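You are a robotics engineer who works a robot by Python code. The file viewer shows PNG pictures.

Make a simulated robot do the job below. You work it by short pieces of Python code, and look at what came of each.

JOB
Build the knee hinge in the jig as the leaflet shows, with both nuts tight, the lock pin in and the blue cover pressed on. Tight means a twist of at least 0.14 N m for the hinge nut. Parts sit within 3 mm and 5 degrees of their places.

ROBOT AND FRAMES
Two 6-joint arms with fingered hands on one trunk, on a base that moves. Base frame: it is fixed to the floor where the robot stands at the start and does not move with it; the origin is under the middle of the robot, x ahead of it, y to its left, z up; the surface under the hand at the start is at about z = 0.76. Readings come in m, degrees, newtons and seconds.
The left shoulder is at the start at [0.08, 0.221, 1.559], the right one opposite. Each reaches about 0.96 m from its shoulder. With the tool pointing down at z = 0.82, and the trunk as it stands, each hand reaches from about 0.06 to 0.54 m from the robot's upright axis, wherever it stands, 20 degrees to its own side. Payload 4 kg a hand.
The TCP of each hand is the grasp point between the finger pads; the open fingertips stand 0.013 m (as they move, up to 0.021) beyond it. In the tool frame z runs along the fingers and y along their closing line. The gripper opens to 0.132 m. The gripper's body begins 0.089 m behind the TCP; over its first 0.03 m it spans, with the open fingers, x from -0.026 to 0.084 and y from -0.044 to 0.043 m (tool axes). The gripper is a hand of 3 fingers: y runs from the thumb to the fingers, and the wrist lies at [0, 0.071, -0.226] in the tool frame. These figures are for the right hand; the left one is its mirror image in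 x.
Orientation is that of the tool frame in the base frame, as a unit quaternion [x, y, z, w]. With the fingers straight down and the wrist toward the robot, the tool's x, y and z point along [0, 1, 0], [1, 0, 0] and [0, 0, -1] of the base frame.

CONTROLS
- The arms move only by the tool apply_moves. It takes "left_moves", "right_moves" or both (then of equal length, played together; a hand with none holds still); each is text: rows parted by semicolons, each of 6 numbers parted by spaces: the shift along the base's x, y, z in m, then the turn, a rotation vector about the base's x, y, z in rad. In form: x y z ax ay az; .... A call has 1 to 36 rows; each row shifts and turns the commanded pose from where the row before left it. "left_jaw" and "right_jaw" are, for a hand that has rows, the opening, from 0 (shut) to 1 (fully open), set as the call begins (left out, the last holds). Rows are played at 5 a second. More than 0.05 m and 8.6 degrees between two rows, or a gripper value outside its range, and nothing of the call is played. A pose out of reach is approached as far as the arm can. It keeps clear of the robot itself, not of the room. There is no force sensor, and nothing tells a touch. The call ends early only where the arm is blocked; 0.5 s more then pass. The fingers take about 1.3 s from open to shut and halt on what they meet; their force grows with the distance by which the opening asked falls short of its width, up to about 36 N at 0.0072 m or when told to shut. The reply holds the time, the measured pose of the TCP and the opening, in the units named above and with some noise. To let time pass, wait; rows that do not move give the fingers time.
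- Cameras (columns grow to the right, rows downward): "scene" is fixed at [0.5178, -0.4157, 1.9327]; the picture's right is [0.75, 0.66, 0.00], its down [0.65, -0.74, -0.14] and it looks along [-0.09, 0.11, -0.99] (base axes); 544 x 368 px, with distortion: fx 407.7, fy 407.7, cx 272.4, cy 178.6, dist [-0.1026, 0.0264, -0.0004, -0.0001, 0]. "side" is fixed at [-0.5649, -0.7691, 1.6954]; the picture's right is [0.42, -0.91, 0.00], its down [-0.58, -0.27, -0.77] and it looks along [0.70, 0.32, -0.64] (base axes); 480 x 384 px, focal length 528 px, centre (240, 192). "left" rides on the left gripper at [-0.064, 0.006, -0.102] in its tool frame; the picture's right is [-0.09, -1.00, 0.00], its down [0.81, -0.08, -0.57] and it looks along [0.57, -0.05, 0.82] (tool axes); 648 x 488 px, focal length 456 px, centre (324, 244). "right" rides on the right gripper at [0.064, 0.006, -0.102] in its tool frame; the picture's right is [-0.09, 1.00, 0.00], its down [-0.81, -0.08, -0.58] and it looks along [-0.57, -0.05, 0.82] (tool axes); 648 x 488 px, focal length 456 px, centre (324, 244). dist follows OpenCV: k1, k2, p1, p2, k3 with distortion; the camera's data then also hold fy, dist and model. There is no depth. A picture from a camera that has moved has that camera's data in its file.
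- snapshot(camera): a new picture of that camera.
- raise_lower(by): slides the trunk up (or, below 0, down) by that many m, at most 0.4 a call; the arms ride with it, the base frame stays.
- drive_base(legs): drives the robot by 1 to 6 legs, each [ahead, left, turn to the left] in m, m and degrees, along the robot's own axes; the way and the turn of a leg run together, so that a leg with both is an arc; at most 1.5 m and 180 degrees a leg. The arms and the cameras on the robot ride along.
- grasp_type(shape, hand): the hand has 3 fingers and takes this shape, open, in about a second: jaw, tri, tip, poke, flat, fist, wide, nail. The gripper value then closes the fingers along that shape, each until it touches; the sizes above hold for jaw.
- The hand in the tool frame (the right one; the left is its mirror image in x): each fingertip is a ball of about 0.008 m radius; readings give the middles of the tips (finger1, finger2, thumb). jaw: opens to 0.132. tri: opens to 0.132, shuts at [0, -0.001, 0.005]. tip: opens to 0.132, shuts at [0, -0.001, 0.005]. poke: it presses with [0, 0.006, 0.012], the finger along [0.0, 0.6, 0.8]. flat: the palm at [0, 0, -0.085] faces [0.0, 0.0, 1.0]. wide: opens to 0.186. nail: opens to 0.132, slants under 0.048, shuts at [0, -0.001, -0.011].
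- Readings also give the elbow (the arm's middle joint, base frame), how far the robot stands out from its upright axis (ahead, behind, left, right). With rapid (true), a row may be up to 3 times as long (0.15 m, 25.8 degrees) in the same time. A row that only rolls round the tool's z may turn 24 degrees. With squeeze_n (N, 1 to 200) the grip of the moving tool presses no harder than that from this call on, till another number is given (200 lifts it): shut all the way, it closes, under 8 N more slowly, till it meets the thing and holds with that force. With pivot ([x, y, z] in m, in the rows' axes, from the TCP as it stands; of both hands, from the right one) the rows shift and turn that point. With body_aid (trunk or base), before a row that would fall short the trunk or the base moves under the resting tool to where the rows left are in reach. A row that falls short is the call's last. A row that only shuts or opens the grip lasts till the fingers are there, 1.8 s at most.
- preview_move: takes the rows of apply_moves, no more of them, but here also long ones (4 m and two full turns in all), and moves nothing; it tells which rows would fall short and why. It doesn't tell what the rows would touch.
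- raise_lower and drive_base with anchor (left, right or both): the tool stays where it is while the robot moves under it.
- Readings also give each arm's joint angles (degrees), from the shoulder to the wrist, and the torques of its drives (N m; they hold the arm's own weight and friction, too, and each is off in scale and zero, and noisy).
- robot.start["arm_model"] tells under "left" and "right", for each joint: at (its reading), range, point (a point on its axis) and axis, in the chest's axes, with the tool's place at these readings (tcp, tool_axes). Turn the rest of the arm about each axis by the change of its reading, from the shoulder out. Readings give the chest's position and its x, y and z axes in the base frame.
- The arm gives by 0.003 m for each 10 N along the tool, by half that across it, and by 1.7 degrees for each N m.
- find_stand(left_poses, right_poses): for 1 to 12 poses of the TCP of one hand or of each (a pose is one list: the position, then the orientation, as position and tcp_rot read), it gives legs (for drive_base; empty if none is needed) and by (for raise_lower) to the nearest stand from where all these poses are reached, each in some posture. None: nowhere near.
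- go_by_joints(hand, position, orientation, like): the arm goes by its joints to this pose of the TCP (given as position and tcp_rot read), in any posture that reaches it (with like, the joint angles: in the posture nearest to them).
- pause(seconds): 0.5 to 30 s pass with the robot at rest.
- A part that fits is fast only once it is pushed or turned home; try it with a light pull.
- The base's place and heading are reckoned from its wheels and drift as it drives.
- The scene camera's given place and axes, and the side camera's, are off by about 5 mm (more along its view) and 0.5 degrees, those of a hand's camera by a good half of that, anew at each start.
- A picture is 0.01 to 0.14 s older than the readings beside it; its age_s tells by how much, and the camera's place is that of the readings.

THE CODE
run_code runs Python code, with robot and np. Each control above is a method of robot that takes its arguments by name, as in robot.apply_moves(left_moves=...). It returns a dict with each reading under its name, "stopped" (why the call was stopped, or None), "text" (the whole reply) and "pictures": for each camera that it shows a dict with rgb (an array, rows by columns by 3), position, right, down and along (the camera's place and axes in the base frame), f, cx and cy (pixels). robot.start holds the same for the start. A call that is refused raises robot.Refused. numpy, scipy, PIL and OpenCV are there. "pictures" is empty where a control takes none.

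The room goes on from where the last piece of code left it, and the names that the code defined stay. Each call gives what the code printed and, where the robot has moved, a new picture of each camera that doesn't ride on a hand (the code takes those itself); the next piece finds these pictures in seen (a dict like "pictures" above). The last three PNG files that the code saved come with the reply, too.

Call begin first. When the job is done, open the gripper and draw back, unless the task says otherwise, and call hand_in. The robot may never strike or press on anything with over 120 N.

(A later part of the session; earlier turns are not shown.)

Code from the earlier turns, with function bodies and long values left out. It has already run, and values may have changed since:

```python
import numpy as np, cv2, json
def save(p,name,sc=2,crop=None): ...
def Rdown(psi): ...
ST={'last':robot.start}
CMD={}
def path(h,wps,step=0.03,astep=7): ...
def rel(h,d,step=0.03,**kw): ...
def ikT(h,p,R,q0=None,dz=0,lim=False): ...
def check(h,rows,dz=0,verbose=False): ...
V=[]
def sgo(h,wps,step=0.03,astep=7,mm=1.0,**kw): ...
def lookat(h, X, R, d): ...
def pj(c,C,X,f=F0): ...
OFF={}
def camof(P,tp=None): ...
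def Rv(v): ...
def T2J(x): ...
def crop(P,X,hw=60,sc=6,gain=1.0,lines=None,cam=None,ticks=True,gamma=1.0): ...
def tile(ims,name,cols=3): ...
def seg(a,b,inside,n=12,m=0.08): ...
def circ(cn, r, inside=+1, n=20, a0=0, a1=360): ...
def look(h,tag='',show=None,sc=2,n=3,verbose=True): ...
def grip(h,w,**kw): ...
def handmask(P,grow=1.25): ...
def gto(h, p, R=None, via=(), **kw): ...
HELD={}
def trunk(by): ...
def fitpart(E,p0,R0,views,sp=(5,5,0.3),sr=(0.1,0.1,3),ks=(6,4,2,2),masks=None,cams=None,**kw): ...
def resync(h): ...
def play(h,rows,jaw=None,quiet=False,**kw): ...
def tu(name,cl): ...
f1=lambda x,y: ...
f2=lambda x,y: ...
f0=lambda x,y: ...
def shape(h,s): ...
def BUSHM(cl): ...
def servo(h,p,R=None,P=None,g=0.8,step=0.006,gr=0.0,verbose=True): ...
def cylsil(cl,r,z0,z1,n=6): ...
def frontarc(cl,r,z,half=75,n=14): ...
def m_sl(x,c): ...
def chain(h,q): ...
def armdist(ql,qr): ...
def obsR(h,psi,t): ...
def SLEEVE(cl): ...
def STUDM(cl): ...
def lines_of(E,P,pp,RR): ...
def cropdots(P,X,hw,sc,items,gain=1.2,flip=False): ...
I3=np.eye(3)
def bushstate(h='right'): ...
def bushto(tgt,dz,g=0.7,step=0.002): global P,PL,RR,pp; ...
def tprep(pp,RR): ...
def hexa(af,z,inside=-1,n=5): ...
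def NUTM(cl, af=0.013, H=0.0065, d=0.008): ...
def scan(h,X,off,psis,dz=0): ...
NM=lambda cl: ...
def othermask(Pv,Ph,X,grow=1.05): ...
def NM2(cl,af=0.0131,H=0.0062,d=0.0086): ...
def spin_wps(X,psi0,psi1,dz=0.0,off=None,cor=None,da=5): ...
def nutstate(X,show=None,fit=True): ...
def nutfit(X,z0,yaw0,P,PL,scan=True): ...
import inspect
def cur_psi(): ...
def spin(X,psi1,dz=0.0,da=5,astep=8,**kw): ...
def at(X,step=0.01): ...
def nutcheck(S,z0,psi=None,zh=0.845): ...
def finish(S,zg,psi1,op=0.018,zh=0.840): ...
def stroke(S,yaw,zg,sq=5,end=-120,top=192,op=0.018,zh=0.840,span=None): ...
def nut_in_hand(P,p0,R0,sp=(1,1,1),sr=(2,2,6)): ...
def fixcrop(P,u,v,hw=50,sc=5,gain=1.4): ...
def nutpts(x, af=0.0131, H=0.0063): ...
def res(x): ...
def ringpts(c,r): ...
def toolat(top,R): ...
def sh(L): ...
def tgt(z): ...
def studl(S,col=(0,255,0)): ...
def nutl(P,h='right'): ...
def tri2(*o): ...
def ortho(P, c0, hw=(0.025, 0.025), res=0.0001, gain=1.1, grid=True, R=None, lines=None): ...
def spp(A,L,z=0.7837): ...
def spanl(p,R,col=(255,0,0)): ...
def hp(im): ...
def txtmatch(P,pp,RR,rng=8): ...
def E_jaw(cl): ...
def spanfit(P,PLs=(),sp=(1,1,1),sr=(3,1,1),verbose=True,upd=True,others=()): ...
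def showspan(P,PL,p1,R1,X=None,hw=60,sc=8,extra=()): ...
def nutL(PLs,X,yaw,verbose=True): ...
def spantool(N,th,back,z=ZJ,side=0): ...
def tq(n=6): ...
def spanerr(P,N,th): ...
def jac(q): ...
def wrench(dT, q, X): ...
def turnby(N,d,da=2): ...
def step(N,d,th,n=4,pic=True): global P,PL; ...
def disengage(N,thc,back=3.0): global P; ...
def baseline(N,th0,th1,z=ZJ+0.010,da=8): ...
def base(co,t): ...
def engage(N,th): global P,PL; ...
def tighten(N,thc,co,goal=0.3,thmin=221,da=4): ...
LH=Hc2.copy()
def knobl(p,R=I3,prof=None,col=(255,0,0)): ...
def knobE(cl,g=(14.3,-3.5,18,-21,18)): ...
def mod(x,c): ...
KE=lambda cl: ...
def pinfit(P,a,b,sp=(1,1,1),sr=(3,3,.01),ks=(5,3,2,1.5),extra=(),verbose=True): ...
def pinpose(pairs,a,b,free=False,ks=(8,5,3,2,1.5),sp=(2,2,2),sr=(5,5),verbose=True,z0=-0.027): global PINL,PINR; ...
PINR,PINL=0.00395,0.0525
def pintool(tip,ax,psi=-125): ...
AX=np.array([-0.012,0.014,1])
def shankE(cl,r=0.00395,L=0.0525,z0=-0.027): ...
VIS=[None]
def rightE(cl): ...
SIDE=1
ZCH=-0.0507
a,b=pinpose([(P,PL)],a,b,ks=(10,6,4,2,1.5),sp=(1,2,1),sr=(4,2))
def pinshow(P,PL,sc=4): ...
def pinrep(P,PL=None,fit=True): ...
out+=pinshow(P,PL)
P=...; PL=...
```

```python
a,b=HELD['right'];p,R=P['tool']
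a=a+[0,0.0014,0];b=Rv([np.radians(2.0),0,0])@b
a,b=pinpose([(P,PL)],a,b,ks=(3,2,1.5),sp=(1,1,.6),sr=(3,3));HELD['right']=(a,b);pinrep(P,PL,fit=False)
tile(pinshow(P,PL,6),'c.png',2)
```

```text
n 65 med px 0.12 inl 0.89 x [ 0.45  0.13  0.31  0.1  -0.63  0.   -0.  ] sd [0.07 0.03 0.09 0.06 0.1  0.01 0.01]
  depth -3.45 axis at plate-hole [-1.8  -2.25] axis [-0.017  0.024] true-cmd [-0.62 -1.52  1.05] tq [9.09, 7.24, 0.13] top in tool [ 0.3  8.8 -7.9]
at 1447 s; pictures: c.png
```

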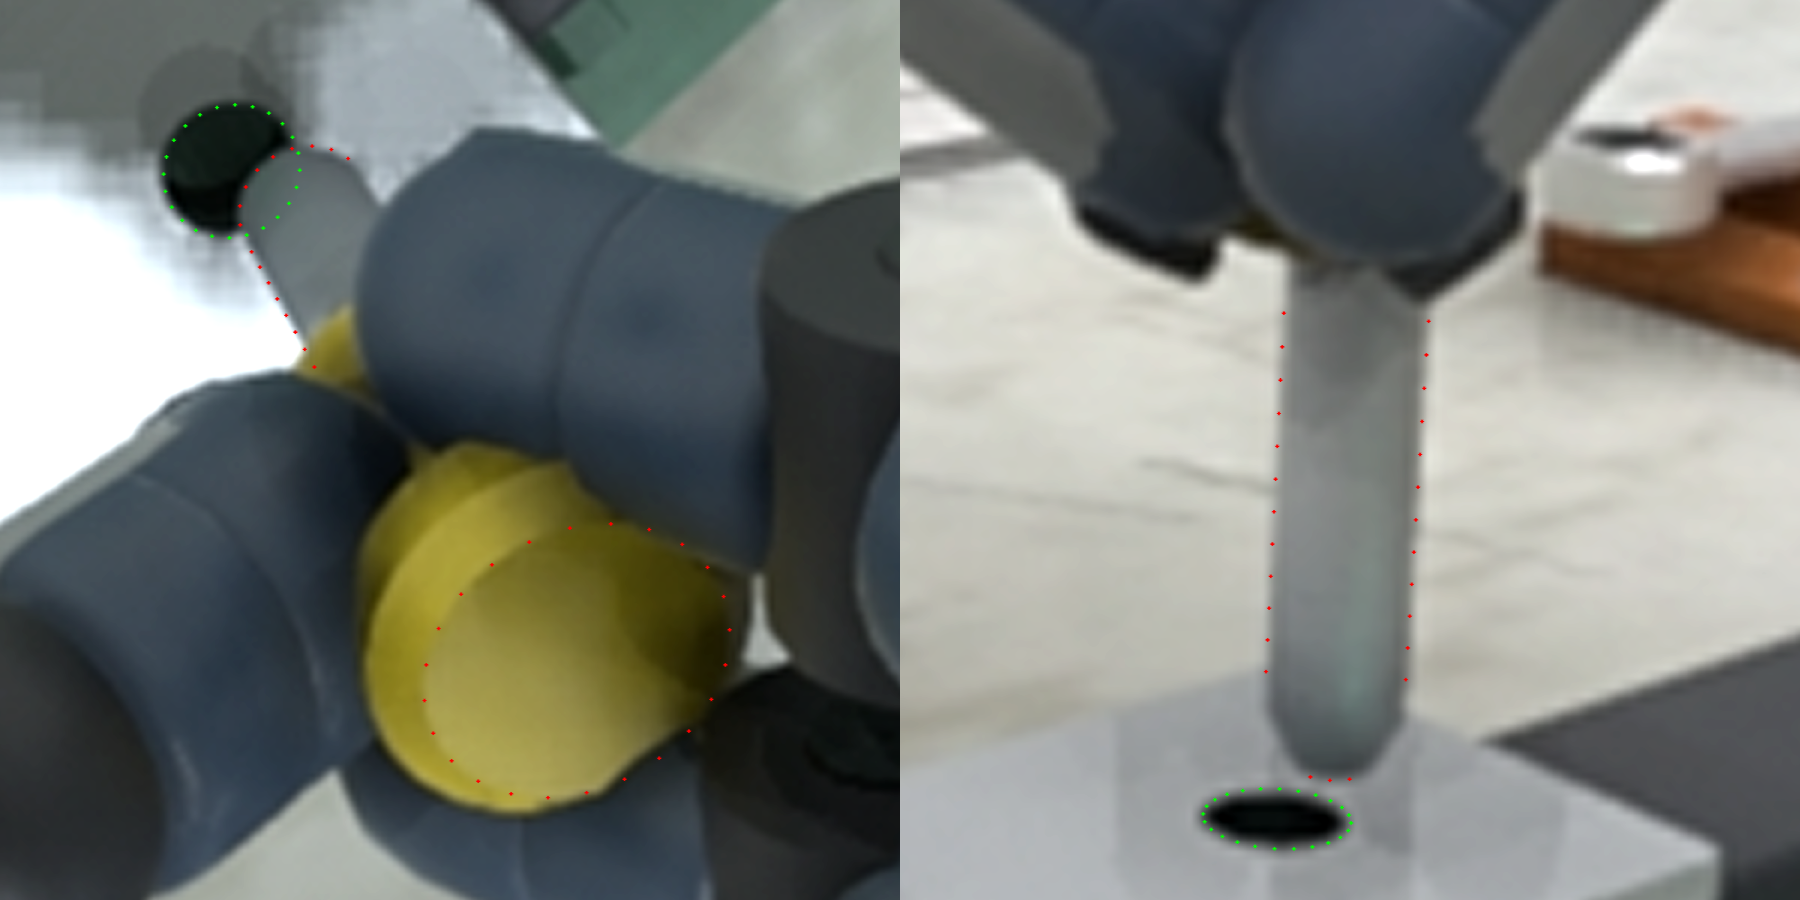

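```python
src=inspect.getsource(pinrep).replace('ks=(7,4,2,1.5)','ks=(4,2.5,1.5)');exec(src)
def pinmove(e,dp,z,g=0.8):
    global P,PL
    rel('right',np.r_[-g*e,dp-z],0.001,quiet=True);P=look('right',verbose=False);PL=look('left',verbose=False);return pinrep(P,PL)
dp,e,u=pinrep(P,PL,fit=False);out=[]
dp,e,u=pinmove(e,dp,-0.0012,1.0)
for it in range(3):
    if np.linalg.norm(e)<0.00035: break
    dp,e,u=pinmove(e,dp,-0.0005,0.7)
out+=pinshow(P,PL)
for z in (0.0012,0.0028,0.0045):
    if np.linalg.norm(e)>0.001 or np.linalg.norm(u[:2]-AX[:2])>0.04: break
    dp,e,u=pinmove(e,dp,z,0.6)
out+=pinshow(P,PL);tile(out,'c.png',2)
```

```text
depth -3.45 axis at plate-hole [-1.8  -2.25] axis [-0.017  0.024] true-cmd [-0.62 -1.52  1.05] tq [9.09, 7.24, 0.13] top in tool [ 0.3  8.8 -7.9]
  depth -1.62 axis at plate-hole [ 0.57 -0.25] axis [-0.019  0.024] true-cmd [-0.07 -1.83  1.6 ] tq [8.88, 7.64, 0.26] top in tool [ 0.2  8.8 -7.8]
  depth -0.76 axis at plate-hole [0.25 0.1 ] axis [-0.019  0.025] true-cmd [ 0.09 -1.64  1.94] tq [9.76, 7.26, 0.25] top in tool [ 0.2  8.8 -7.7]
  depth 1.73 axis at plate-hole [-0.29 -0.2 ] axis [-0.019  0.024] true-cmd [-0.19 -2.    1.47] tq [8.83, 7.3, 0.23] top in tool [ 0.1  8.8 -7.6]
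  depth 2.59 axis at plate-hole [0.16 0.23] axis [-0.019  0.023] true-cmd [ 0.1  -1.76  1.7 ] tq [9.99, 7.32, 0.24] top in tool [ 0.1  8.8 -7.6]
  depth 4.57 axis at plate-hole [ 0.02 -0.16] axis [-0.025  0.024] true-cmd [ 0.04 -2.06  2.01] tq [9.88, 7.18, 0.24] top in tool [-0.1  8.7 -7.2]
at 1451 s; pictures: scene, side, c.png
```

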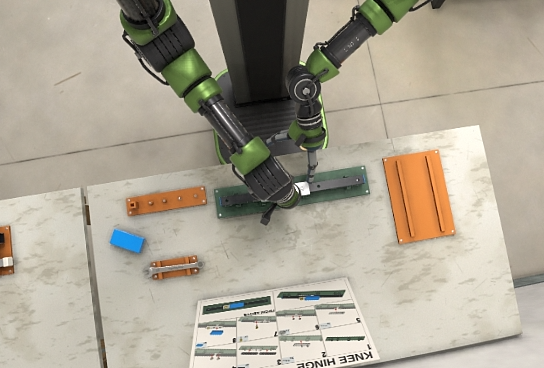

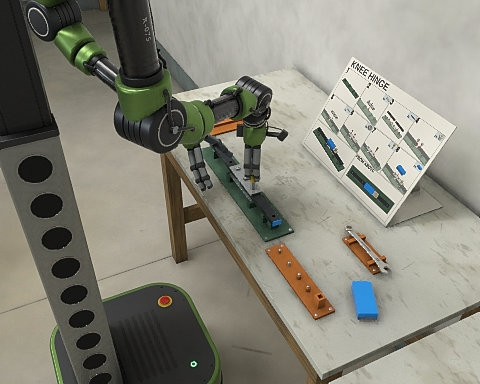

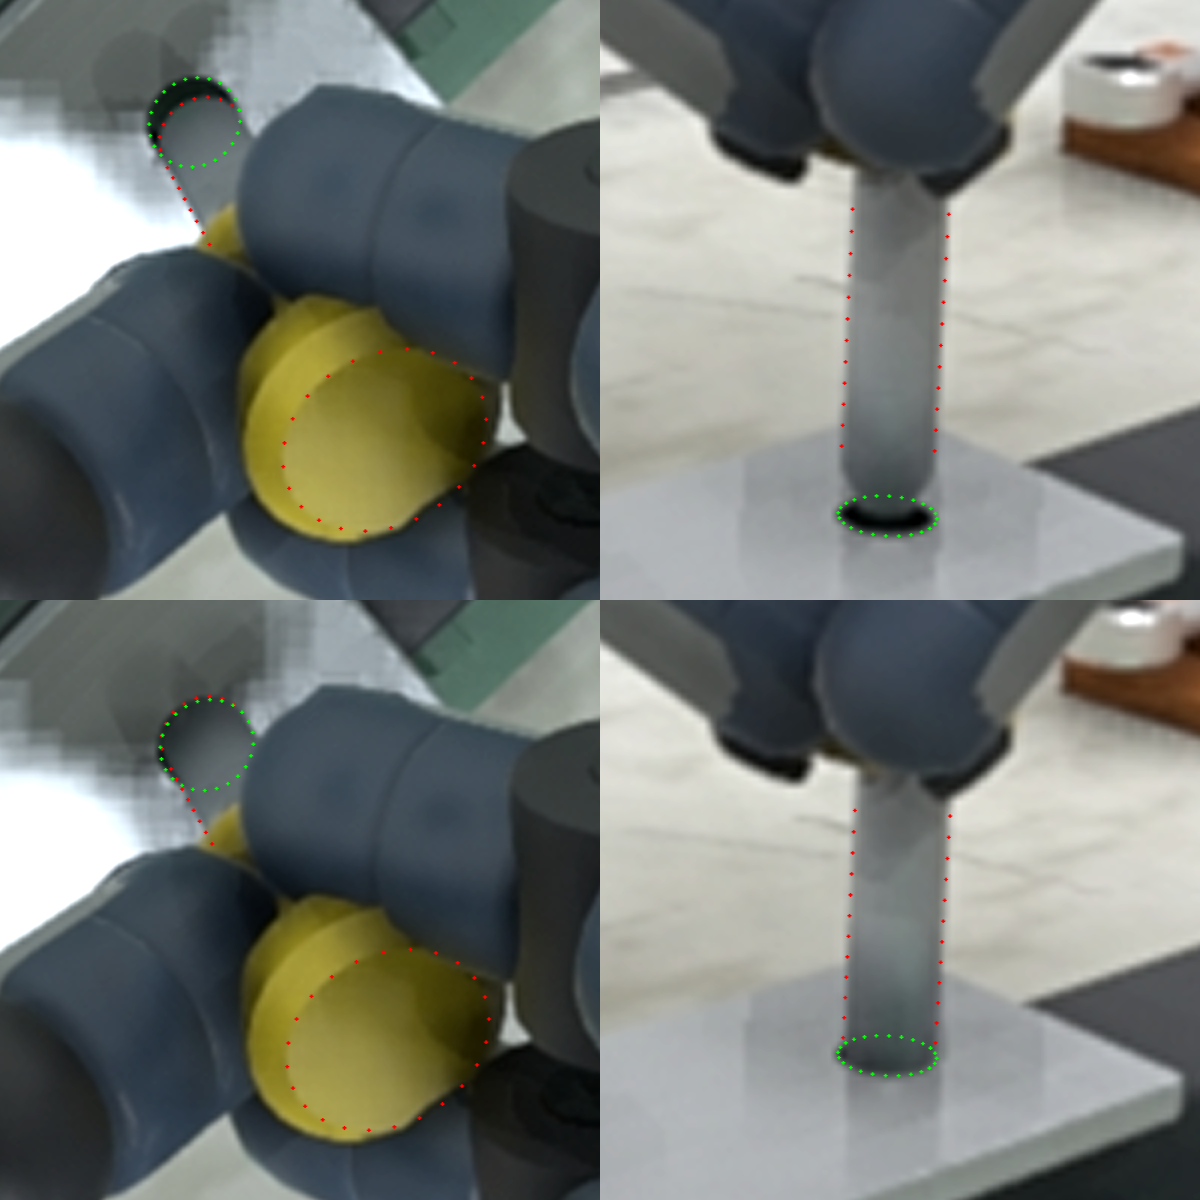

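```python
HELD['right']=(np.array([0.0003,0.0088,-0.0079]),HELD['right'][1]);out=[]
def kn(P): return fixcrop(P,345,232,45,4,1.2)
ref=P['rgb'][195:270,310:385].astype(np.float32).mean(2)
def kshift(P):
    im=P['rgb'][195:270,310:385].astype(np.float32);f=lambda x: x[...,0]-x[...,2]
    return np.round(cv2.phaseCorrelate(f(Pk['rgb'][195:270,310:385].astype(np.float32)),f(im),cv2.createHanningWindow((75,75),cv2.CV_32F))[0],1)
Pk=P
for k in range(12):
    rel('right',np.r_[-0.4*e-AX[:2]*0.0,-0.002],0.001,quiet=True);P=look('right',verbose=False);dp,e,u=pinrep(P,fit=False);ks_=kshift(P);print('     knob shift px',ks_,P['tips'][:,1])
    dz=(P['tool'][0]-P['cmd'][0])[2]
    if dz>0.0034 or np.abs(ks_).max()>3 or dp>0.0262: break
PL=look('left',verbose=False);tile(pinshow(P,PL),'c.png',2)
```

```text
depth 5.76 axis at plate-hole [0.38 0.09] axis [-0.025  0.024] true-cmd [ 0.02 -1.8   2.13] tq [8.65, 7.15, 0.24] top in tool [ 0.3  8.8 -7.9]
     knob shift px [0.5 0.6] [ 0.0073  0.0041 -0.0038]
  depth 8.27 axis at plate-hole [-0.13  0.26] axis [-0.024  0.024] true-cmd [-0.25 -1.63  1.62] tq [9.7, 6.89, 0.18] top in tool [ 0.3  8.8 -7.9]
     knob shift px [1.1 0.6] [ 0.0073  0.0041 -0.0038]
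  depth 10.61 axis at plate-hole [0.9  0.25] axis [-0.024  0.025] true-cmd [ 0.8  -1.57  1.27] tq [10.12, 7.25, 0.24] top in tool [ 0.3  8.8 -7.9]
     knob shift px [0.6 0.6] [ 0.0073  0.0041 -0.0038]
  depth 12.45 axis at plate-hole [0.6  0.61] axis [-0.025  0.025] true-cmd [ 0.85 -1.16  1.44] tq [8.95, 7.06, 0.23] top in tool [ 0.3  8.8 -7.9]
     knob shift px [0.5 0.7] [ 0.0073  0.0041 -0.0038]
  depth 14.16 axis at plate-hole [-0.28  0.19] axis [-0.026  0.024] true-cmd [ 0.23 -1.4   1.73] tq [8.47, 7.06, 0.03] top in tool [ 0.3  8.8 -7.9]
     knob shift px [1.5 0.5] [ 0.0073  0.0041 -0.0038]
  depth 16.92 axis at plate-hole [-0.49  0.21] axis [-0.024  0.025] true-cmd [ 0.03 -1.36  0.97] tq [9.37, 6.8, 0.1] top in tool [ 0.3  8.8 -7.9]
     knob shift px [1.8 1.1] [ 0.0073  0.0041 -0.0038]
  depth 19.06 axis at plate-hole [-0.61  0.01] axis [-0.024  0.025] true-cmd [-0.24 -1.52  0.83] tq [9.2, 6.7, 0.07] top in tool [ 0.3  8.8 -7.9]
     knob shift px [2.  1.4] [ 0.0073  0.0041 -0.0038]
  depth 21.30 axis at plate-hole [-0.19 -0.11] axis [-0.025  0.023] true-cmd [-0.01 -1.73  0.59] tq [9.78, 7.05, 0.18] top in tool [ 0.3  8.8 -7.9]
     knob shift px [1.4 0.8] [ 0.0073  0.0041 -0.0038]
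  depth 23.18 axis at plate-hole [-0.25 -0.06] axis [-0.024  0.024] true-cmd [-0.09 -1.75  0.71] tq [9.78, 6.74, 0.12] top in tool [ 0.3  8.8 -7.9]
     knob shift px [1.6 1. ] [ 0.0073  0.0041 -0.0038]
  depth 24.66 axis at plate-hole [-0.29  0.25] axis [-0.025  0.024] true-cmd [-0.23 -1.5   1.23] tq [9.37, 6.62, 0.1] top in tool [ 0.3  8.8 -7.9]
     knob shift px [1.5 1. ] [ 0.0073  0.0041 -0.0038]
  depth 27.40 axis at plate-hole [-0.31  0.11] axis [-0.025  0.024] true-cmd [-0.29 -1.61  0.5 ] tq [9.29, 6.87, 0.08] top in tool [ 0.3  8.8 -7.9]
     knob shift px [1.5 0.9] [ 0.0073  0.0041 -0.0038]
at 1461 s; pictures: scene, side, c.png
```

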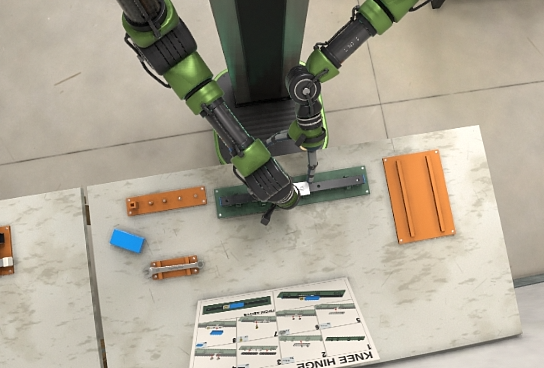

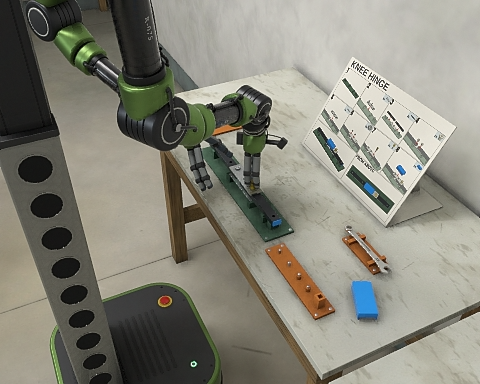

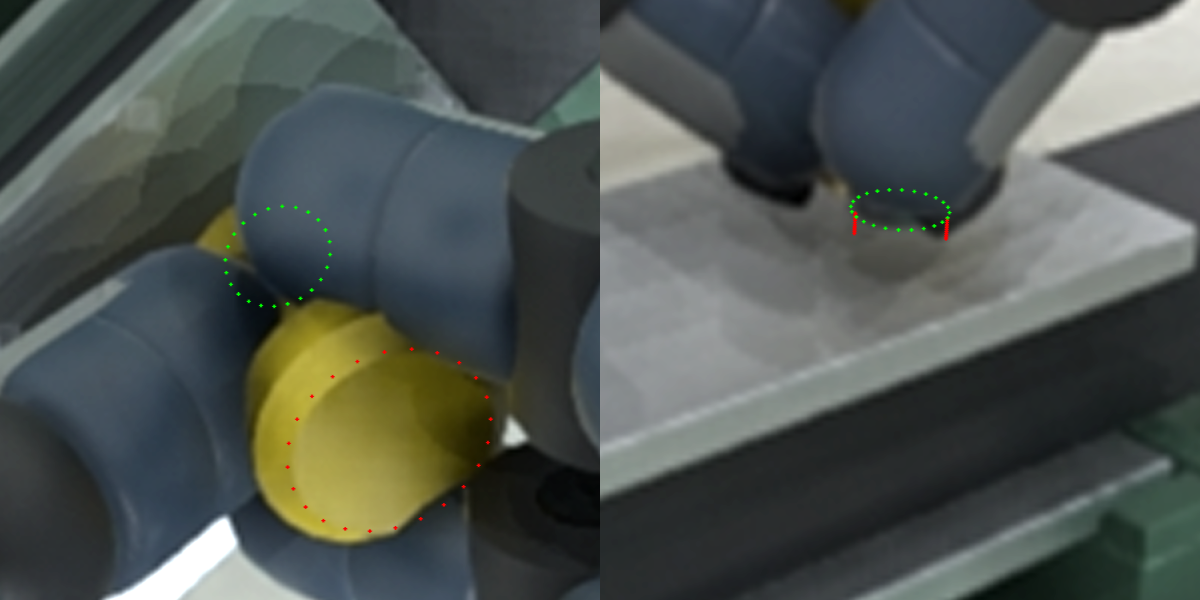

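```python
rel('right',[0,0,0.0042],0.002,quiet=True)
grip('right',0.028,n=5)
P=look('right');PL=look('left',verbose=False)
out=[crop(P,LH+[0,0,0.018],75,4,1.2),np.ascontiguousarray(crop(PL,LH+[0,0,0.005],50,6,1.4,ticks=False)[::-1,::-1])]
rel('right',[0,0,0.035],0.005,quiet=True)
P=look('right');PL=look('left',verbose=False)
out+=[crop(P,LH+[0,0,0.018],75,4,1.2),np.ascontiguousarray(crop(PL,LH+[0,0,0.0],50,6,1.4,ticks=False)[::-1,::-1])]
tile(out,'c.png',2)
```

```text
r t=1463.6 p=[0.5596 0.021  0.8311] yaw=-125.4 z=[-0.134 -0.242 -0.961] err_mm=[-0.3 -2.8 -0.4] err_deg=[ 0.2 -0.   0.2] w=0.0298 q=[-30  -2   0  78  11 -54 149] ch=1.565 stop=None
  tips [[0.012, 0.0214, 0.0046], [-0.012, 0.0224, 0.0048], [0.0003, -0.0234, 0.004]]
#612 right n=57 e=0.08 d=[ 0.54  0.13 -1.17 -0.   -0.03 -0.01] tool=[560.18  21.72 831.28] true-cmd=[ 0.29 -2.08 -0.18] [ 0.14 -0.03  0.26]
#614 right n=94 e=0.07 d=[-0.26  0.4  -0.98 -0.   -0.02  0.05] tool=[559.1   22.01 866.16] true-cmd=[-0.8  -1.79 -0.3 ] [ 0.2  -0.07  0.27]
at 1465 s; pictures: scene, side, c.png
```

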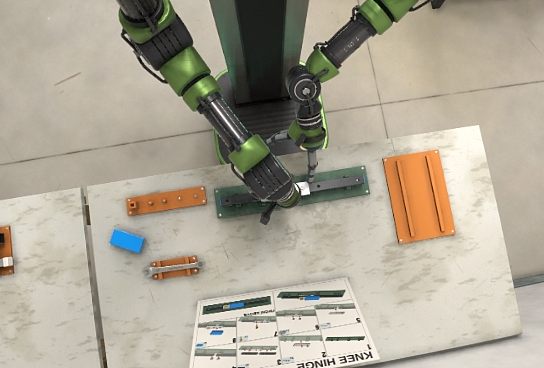

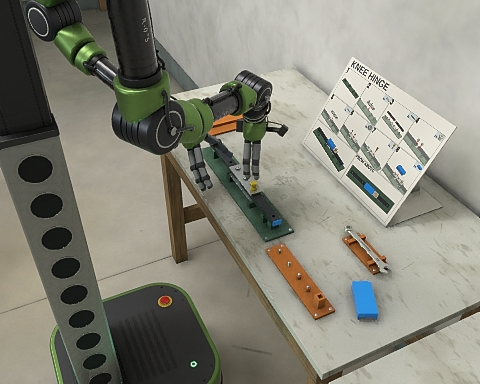

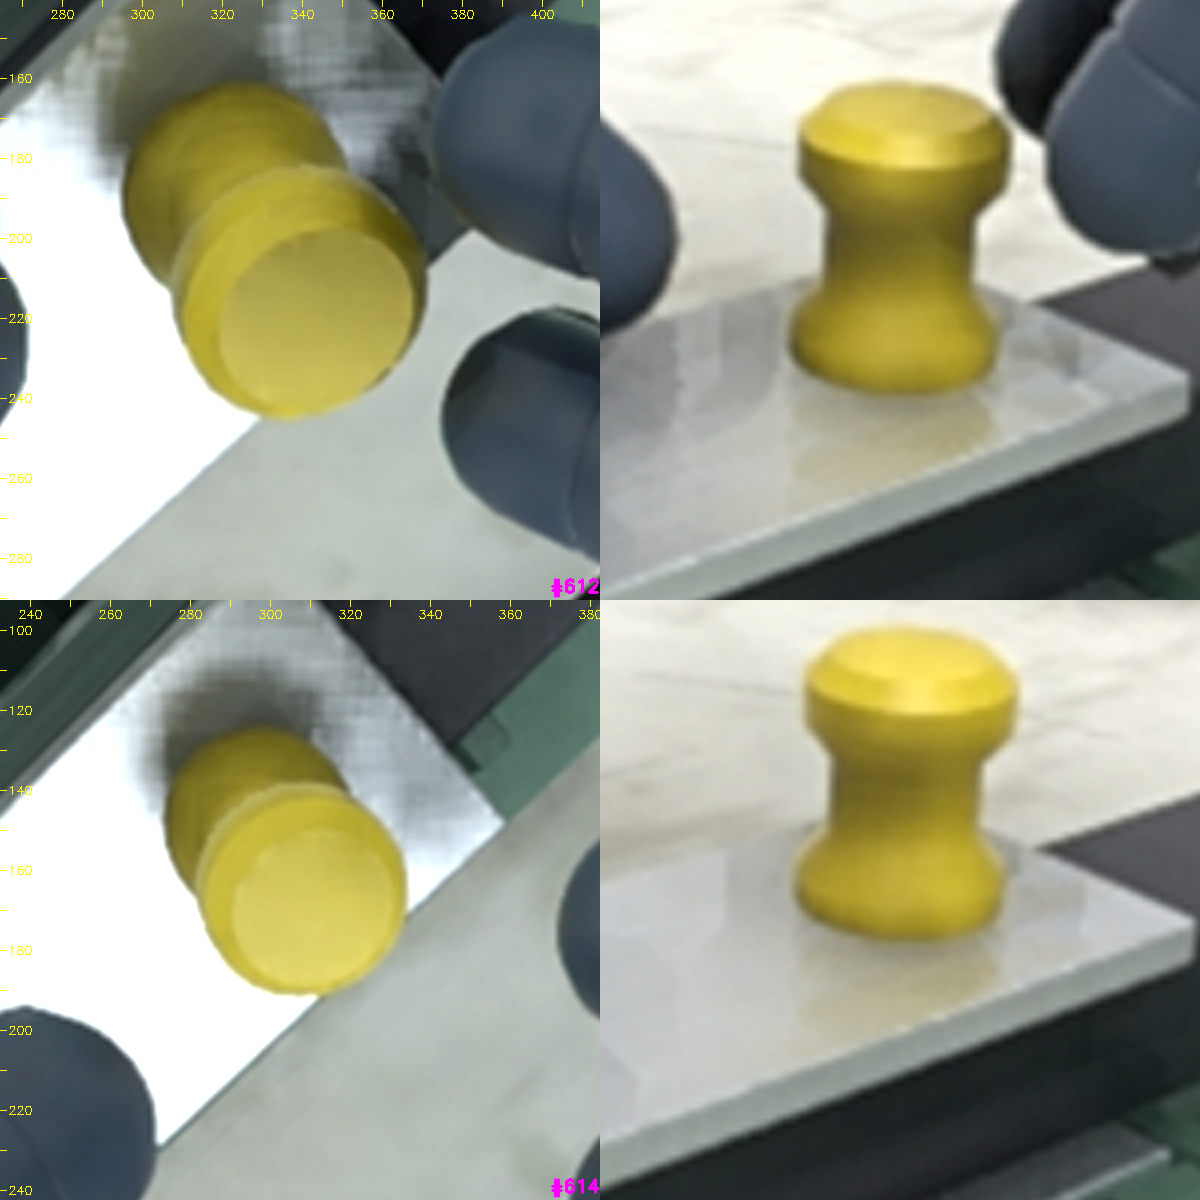

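```python
def knobfit(views,z0=0.834):
    pp,RR=fitpart(KE,np.r_[LH[:2],z0],I3,views,sp=(1,1,3),sr=(2,2,.01),masks=[handmask(Q,1.05) for Q in views],thr=3,first=0.6,ks=(5,3,2,1.5))
    print('knob top',(T2J(pp)*1e3).round(2),'axis',RR[:,2].round(3));return pp,RR
pp,RR=knobfit([V[612],V[613],V[614],V[615]])
tile([cropdots(V[i],pp-[0,0,0.011],45,6,[(KE,pp,RR,(255,0,0))],flip=i%2==1) for i in (612,613,614,615)],'c.png',4)
```

```text
n 179 med px 0.2 inl 0.9 x [ 0.54 -0.36 -0.86  0.17  0.53 -0.  ] sd [0.02 0.02 0.02 0.12 0.11 0.01]
knob top [ -0.22 -72.31 833.14] axis [ 0.009 -0.003  1.   ]
at 1465 s; pictures: none, as the robot has not moved
```

```python
PKf=pp.copy();OFF['right']=np.array([-0.0003,-0.0018,0.0005])
R=Rdown(-125);TH=np.array([0,-0.0255,0.0145])
gto('right',PKf+[0,0,0.006]-R@TH,R,step=0.01,quiet=True);P=look('right')
P=servo('right',PKf+[0,0,0.002]-R@TH,R,P,g=1,step=0.002)
T0_=tq(3).mean(0)
for k in range(3):
    rel('right',[0,0,-0.002],0.001,quiet=True);T_=tq(2).mean(0);P=look('right',verbose=False)
    w_,_=wrench(T_-T0_,P['q'],PKf);print('tip z',round((P['tool'][0][2]-0.0145)*1e3,2),'true-cmd',((P['tool'][0]-P['cmd'][0])*1e3).round(2),'dT',(T_-T0_).round(2),P['tips'][2])
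PL=look('left',verbose=False)
tile([crop(P,PKf,75,4,1.2),np.ascontiguousarray(crop(PL,PKf,50,6,1.4,ticks=False)[::-1,::-1])],'c.png',2)
```

```text
#616 right n=75 e=0.09 d=[ 0.3  -0.47  0.29 -0.06  0.01 -0.02] tool=[543.3   -5.6  854.51] true-cmd=[ 0.12 -2.43  1.37] [ 0.14  0.05 -0.06]
  servo err [ 0.15  0.18 -0.34] [ 0.14 -0.03 -0.08] n 77 true-cmd [ 0.26 -2.25  1.04]
tip z 832.88 true-cmd [-0.36 -1.91  1.11] dT [ 0.1  -0.14  0.21  0.05  0.02  0.02  0.02] [ 0.0003 -0.0234  0.004 ]
tip z 832.49 true-cmd [ 0.12 -1.85  2.73] dT [ 0.47 -2.03  0.25 -1.44 -0.34 -0.18 -0.05] [ 0.0003 -0.0234  0.004 ]
tip z 831.81 true-cmd [ 0.34 -1.69  4.05] dT [ 0.54 -3.17  0.12 -2.65 -0.51 -0.3  -0.06] [ 0.0003 -0.0234  0.004 ]
at 1475 s; pictures: scene, side, c.png
```

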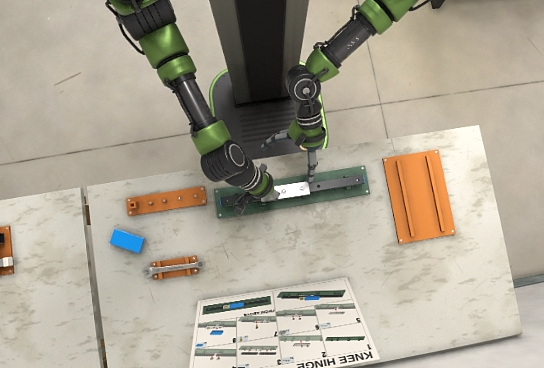

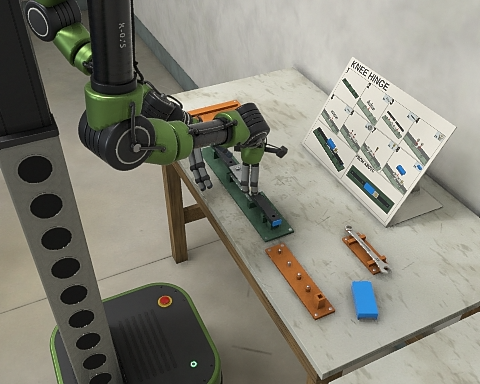

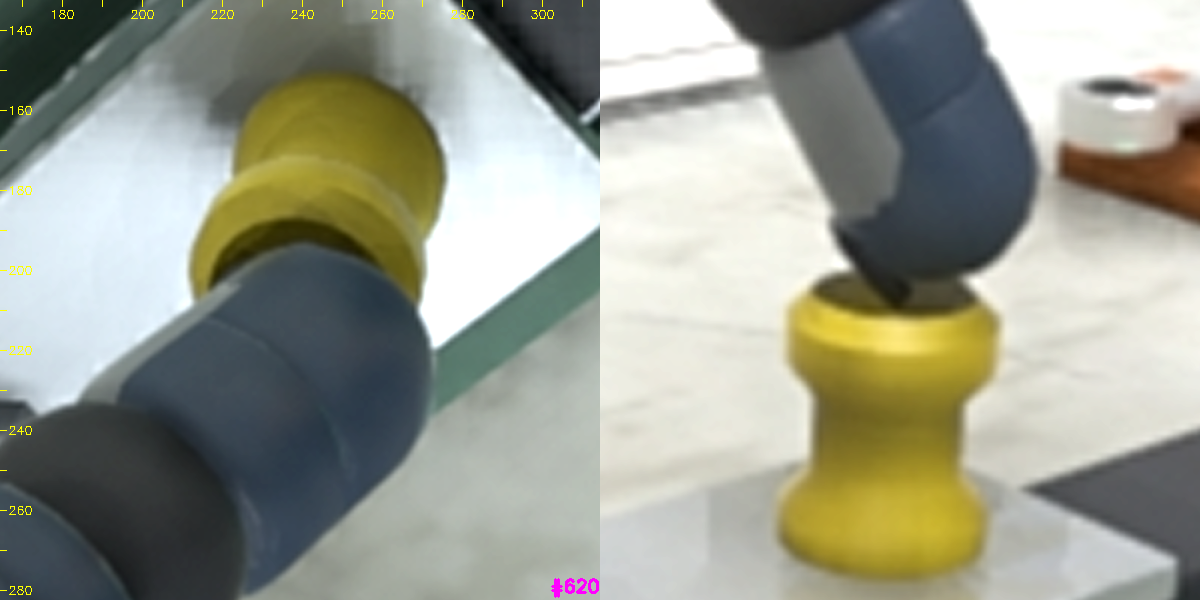

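```python
rel('right',[0,0,-0.003],0.001,quiet=True);T_=tq(2).mean(0);P=look('right',verbose=False);print('true-cmd',((P['tool'][0]-P['cmd'][0])*1e3).round(2),(T_-T0_).round(2))
rel('right',[0,0,0.014],0.003,quiet=True)
P=look('right');PL=look('left',verbose=False);pp,RR=knobfit([P,PL],0.8331)
tg=PKf-R@np.array([0,0.0036,-0.0062])
gto('right',tg+[0,0,0.027],R,step=0.01,quiet=True);grip('right',0.034,n=3,squeeze_n=4);P=look('right',verbose=False)
P=servo('right',tg+[0,0,0.004],R,P,g=1,step=0.005);P=servo('right',tg,R,P,step=0.002)
grip('right',0,n=8,squeeze_n=4);T0_=tq(3).mean(0);P=look('right');PL=look('left',verbose=False)
out=[np.ascontiguousarray(crop(PL,LH+[0,0,0.008],50,6,1.4,ticks=False)[::-1,::-1])]
rel('right',[0,0,0.003],0.001,quiet=True);T_=tq(3).mean(0);P=look('right');PL=look('left',verbose=False);print((T_-T0_).round(2))
out+=[np.ascontiguousarray(crop(PL,LH+[0,0,0.008],50,6,1.4,ticks=False)[::-1,::-1])]
tile(out,'c.png',2)
```

```text
true-cmd [ 0.67 -1.3   6.83] [ 0.17 -4.3   0.11 -4.03 -0.59 -0.36 -0.05]
#623 right n=76 e=0.08 d=[ 0.65 -0.02  0.05 -0.02 -0.01 -0.03] tool=[542.65  -4.64 853.47] true-cmd=[-0.12 -2.1   0.2 ] [ 0.15  0.01 -0.04]
n 82 med px 0.18 inl 0.94 x [ 0.6  -0.06  0.    0.46  0.04  0.  ] sd [0.03 0.04 0.03 0.17 0.15 0.01]
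knob top [ -0.15 -72.01 833.1 ] axis [ 0.001 -0.008  1.   ]
r t=1480.2 p=[0.5591 0.0181 0.8537] yaw=-125.0 z=[-0.     0.004 -1.   ] err_mm=[-0.8 -2.6  0.3] err_deg=[ 0.2  0.  -0. ] w=0.0344 q=[-22 -12   0  89  29 -46 133] ch=1.566 stop=None
  tips [[0.0126, 0.0251, 0.0051], [-0.0117, 0.0243, 0.0057], [-0.0004, -0.0259, 0.0035]]
  servo err [ 0.54 -0.13 -0.3 ] [ 0.17  0.02 -0.08] n 114 true-cmd [-0.11 -2.11  0.79]
  servo err [-0.37  0.26  0.63] [ 0.14  0.04 -0.04] n 110 true-cmd [-0.59 -1.83  1.42]
r t=1485.1 p=[0.5589 0.0183 0.8262] yaw=-125.0 z=[-0.     0.004 -1.   ] err_mm=[-0.9 -2.6  0.1] err_deg=[ 0.2  0.  -0. ] w=0.0032 q=[-22 -10   0  83  31 -42 130] ch=1.566 stop=None
  tips [[0.0121, 0.009, 0.0057], [-0.0117, 0.0121, 0.0053], [0.0002, -0.0103, 0.0041]]
#628 right n=92 e=0.10 d=[ 0.46  0.4   0.61 -0.01 -0.01  0.01] tool=[559.74  18.97 827.16] true-cmd=[-0.07 -1.98  1.01] [ 0.13  0.01 -0.07]
#630 right n=92 e=0.12 d=[-0.06  0.48  0.06 -0.02 -0.01 -0.01] tool=[559.76  19.05 829.21] true-cmd=[-0.05 -1.9   0.06] [ 0.08  0.05 -0.06]
[-0.09  1.32 -0.09  0.31  0.03  0.2  -0.05]
at 1489 s; pictures: scene, side, c.png
```

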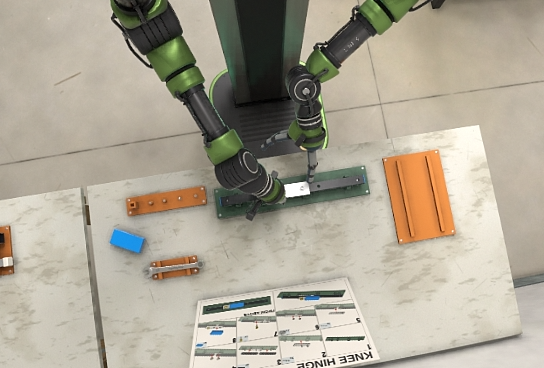

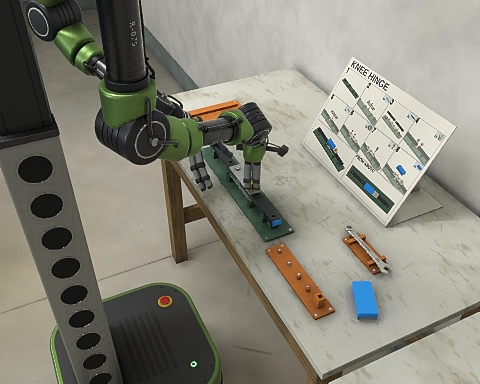

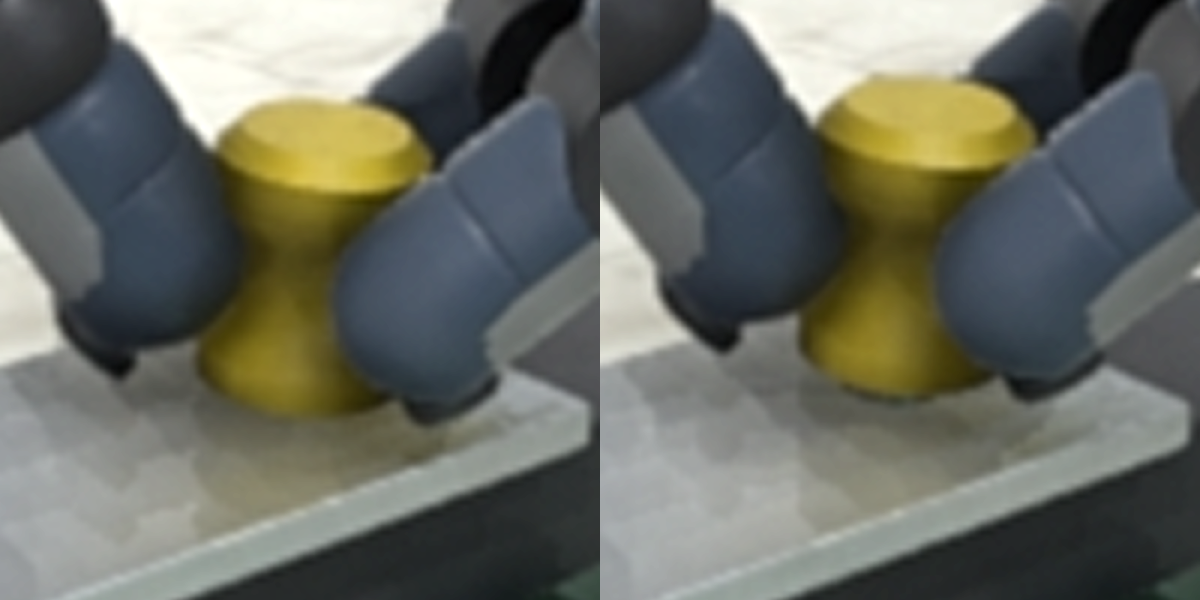

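```python
rel('right',[0,0,-0.0035],0.001,quiet=True);grip('right',0.034,n=4)
rel('right',[0,0,0.035],0.006,quiet=True)
P=look('right');PL=look('left',verbose=False);pp,RR=knobfit([P,PL],0.8331)
# earlier pictures of the leaflet
LC=np.array([0.88,-0.01,0.88]);best=[]
for Q in V:
    if 'tool' not in Q: continue
    c,C=camof(Q);Y=(LC-c)@C
    if Y[2]>0.05:
        u=pj(c,C,LC)[0]
        if 100<u[0]<548 and 80<u[1]<408: best.append((round(Y[2],3),Q['id'],u.round(0)))
print(sorted(best,key=lambda x:x[0])[:12])
import os;print(sorted(os.listdir('.'))[:80])
```

```text
r t=1492.2 p=[0.5585 0.0195 0.8276] yaw=-125.0 z=[-0.     0.004 -1.   ] err_mm=[-1.3 -1.5  2. ] err_deg=[ 0.2  0.  -0. ] w=0.0348 q=[-22 -10   0  82  32 -42 130] ch=1.566 stop=None
  tips [[0.0115, 0.0252, 0.0056], [-0.0114, 0.0251, 0.0057], [-0.0002, -0.0256, 0.0042]]
#632 right n=143 e=0.08 d=[ 0.09  0.77  0.   -0.01  0.03 -0.03] tool=[559.76  19.41 861.  ] true-cmd=[-0.04 -1.54  0.35] [ 0.15  0.03 -0.07]
n 89 med px 0.16 inl 0.94 x [-0.   -0.09  0.01  0.28  0.4  -0.  ] sd [0.03 0.03 0.03 0.17 0.16 0.01]
knob top [ -0.75 -72.04 833.11] axis [ 0.007 -0.005  1.   ]
[(np.float64(0.441), 565, array([532., 397.])), (np.float64(0.441), 567, array([532., 397.])), (np.float64(0.441), 569, array([532., 397.])), (np.float64(0.441), 571, array([532., 397.])), (np.float64(0.441), 573, array([532., 397.])), (np.float64(0.441), 575, array([532., 397.])), (np.float64(0.441), 577, array([532., 397.])), (np.float64(0.441), 579, array([532., 397.])), (np.float64(0.441), 581, array([532., 397.])), (np.float64(0.441), 583, array([532., 397.])), (np.float64(0.441), 585, array([532., 397.])), (np.float64(0.441), 587, array([532., 397.]))]
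['.link', '.mark', '.new', '.shown', 'a.png', 'b.png', 'c.png', 'd.png', 'l.png', 'l0.png', 'l1.png', 'l2.png', 'l3.png', 'm.png', 'now.json', 'o1.png', 'o2.png', 'pics', 'printed.txt', 'r.png', 's0.png', 's1.png', 's2.png', 'scene.png', 'side.png']
at 1494 s; pictures: scene, side
```

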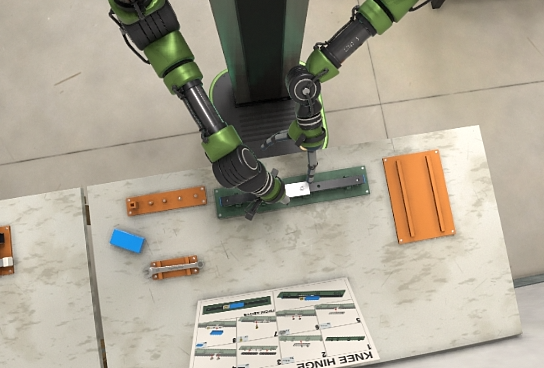

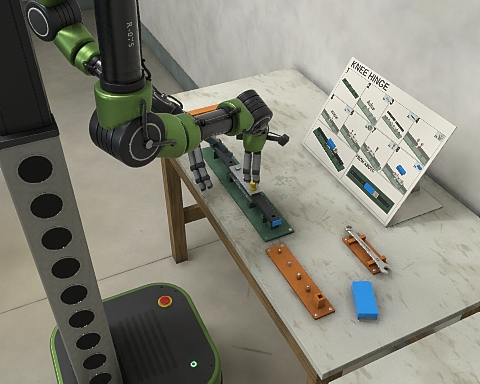

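```python
OFF['right']=np.array([-0.0005,-0.0018,0.001])
gto('right',[0.60,-0.33,0.87],Rdown(-150),via=[([0.56,0.0,0.88],Rdown(-125)),([0.58,-0.2,0.88],Rdown(-130))],quiet=True)
LC=np.array([0.862,-0.06,0.842])
pL,RL=lookat('left',LC,obsR('left',-105,28),0.27);print(pL)
w=[(np.array([0.50,0.09,0.89]),CMD['left'][1]),(pL,RL)]
check('left',path('left',w,0.03,7))
qL,e=ikT('left',pL,RL);print(armdist(qL,ST['last']['right_joint angles']))
```

```text
[ 0.7292 -0.0322  0.9052]
left worst margin (np.float64(27.1), 'row', 10, 'of', 11, 'j', 3, array([-45.,  26.,   0.,  46., -49., -79., -36.])) end [-45.  26.   0.  46. -49. -79. -36.]
0.27982825781692827
at 1498 s; pictures: scene, side
```

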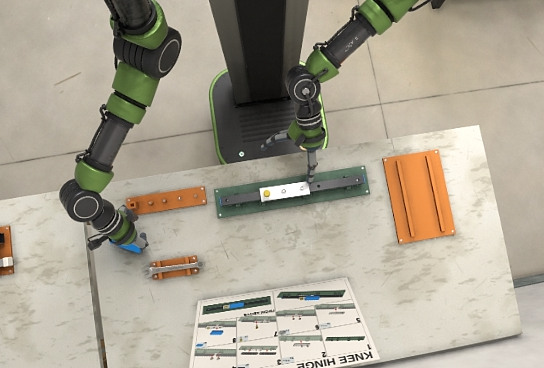

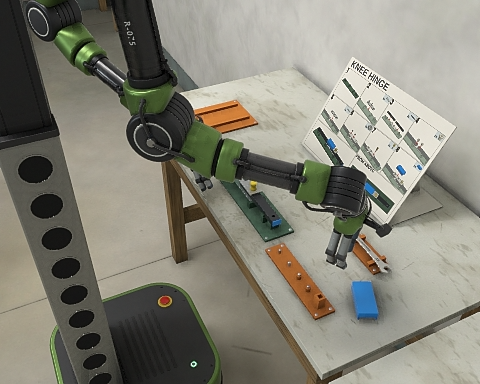

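```python
sgo('left',w,quiet=True);PL=look('left',n=6)
im=np.ascontiguousarray(PL['rgb'][::-1,::-1]);save(im,'l.png',3)
```

```text
#634 left n=0 e=0.00 d=[ 0.64 -0.51  0.61 -0.02 -0.03  0.  ] tool=[731.3  -34.41 907.58] true-cmd=[ 2.08 -2.22  2.35] [-0.03  0.26 -0.07]
at 1501 s; pictures: scene, side, l.png
```

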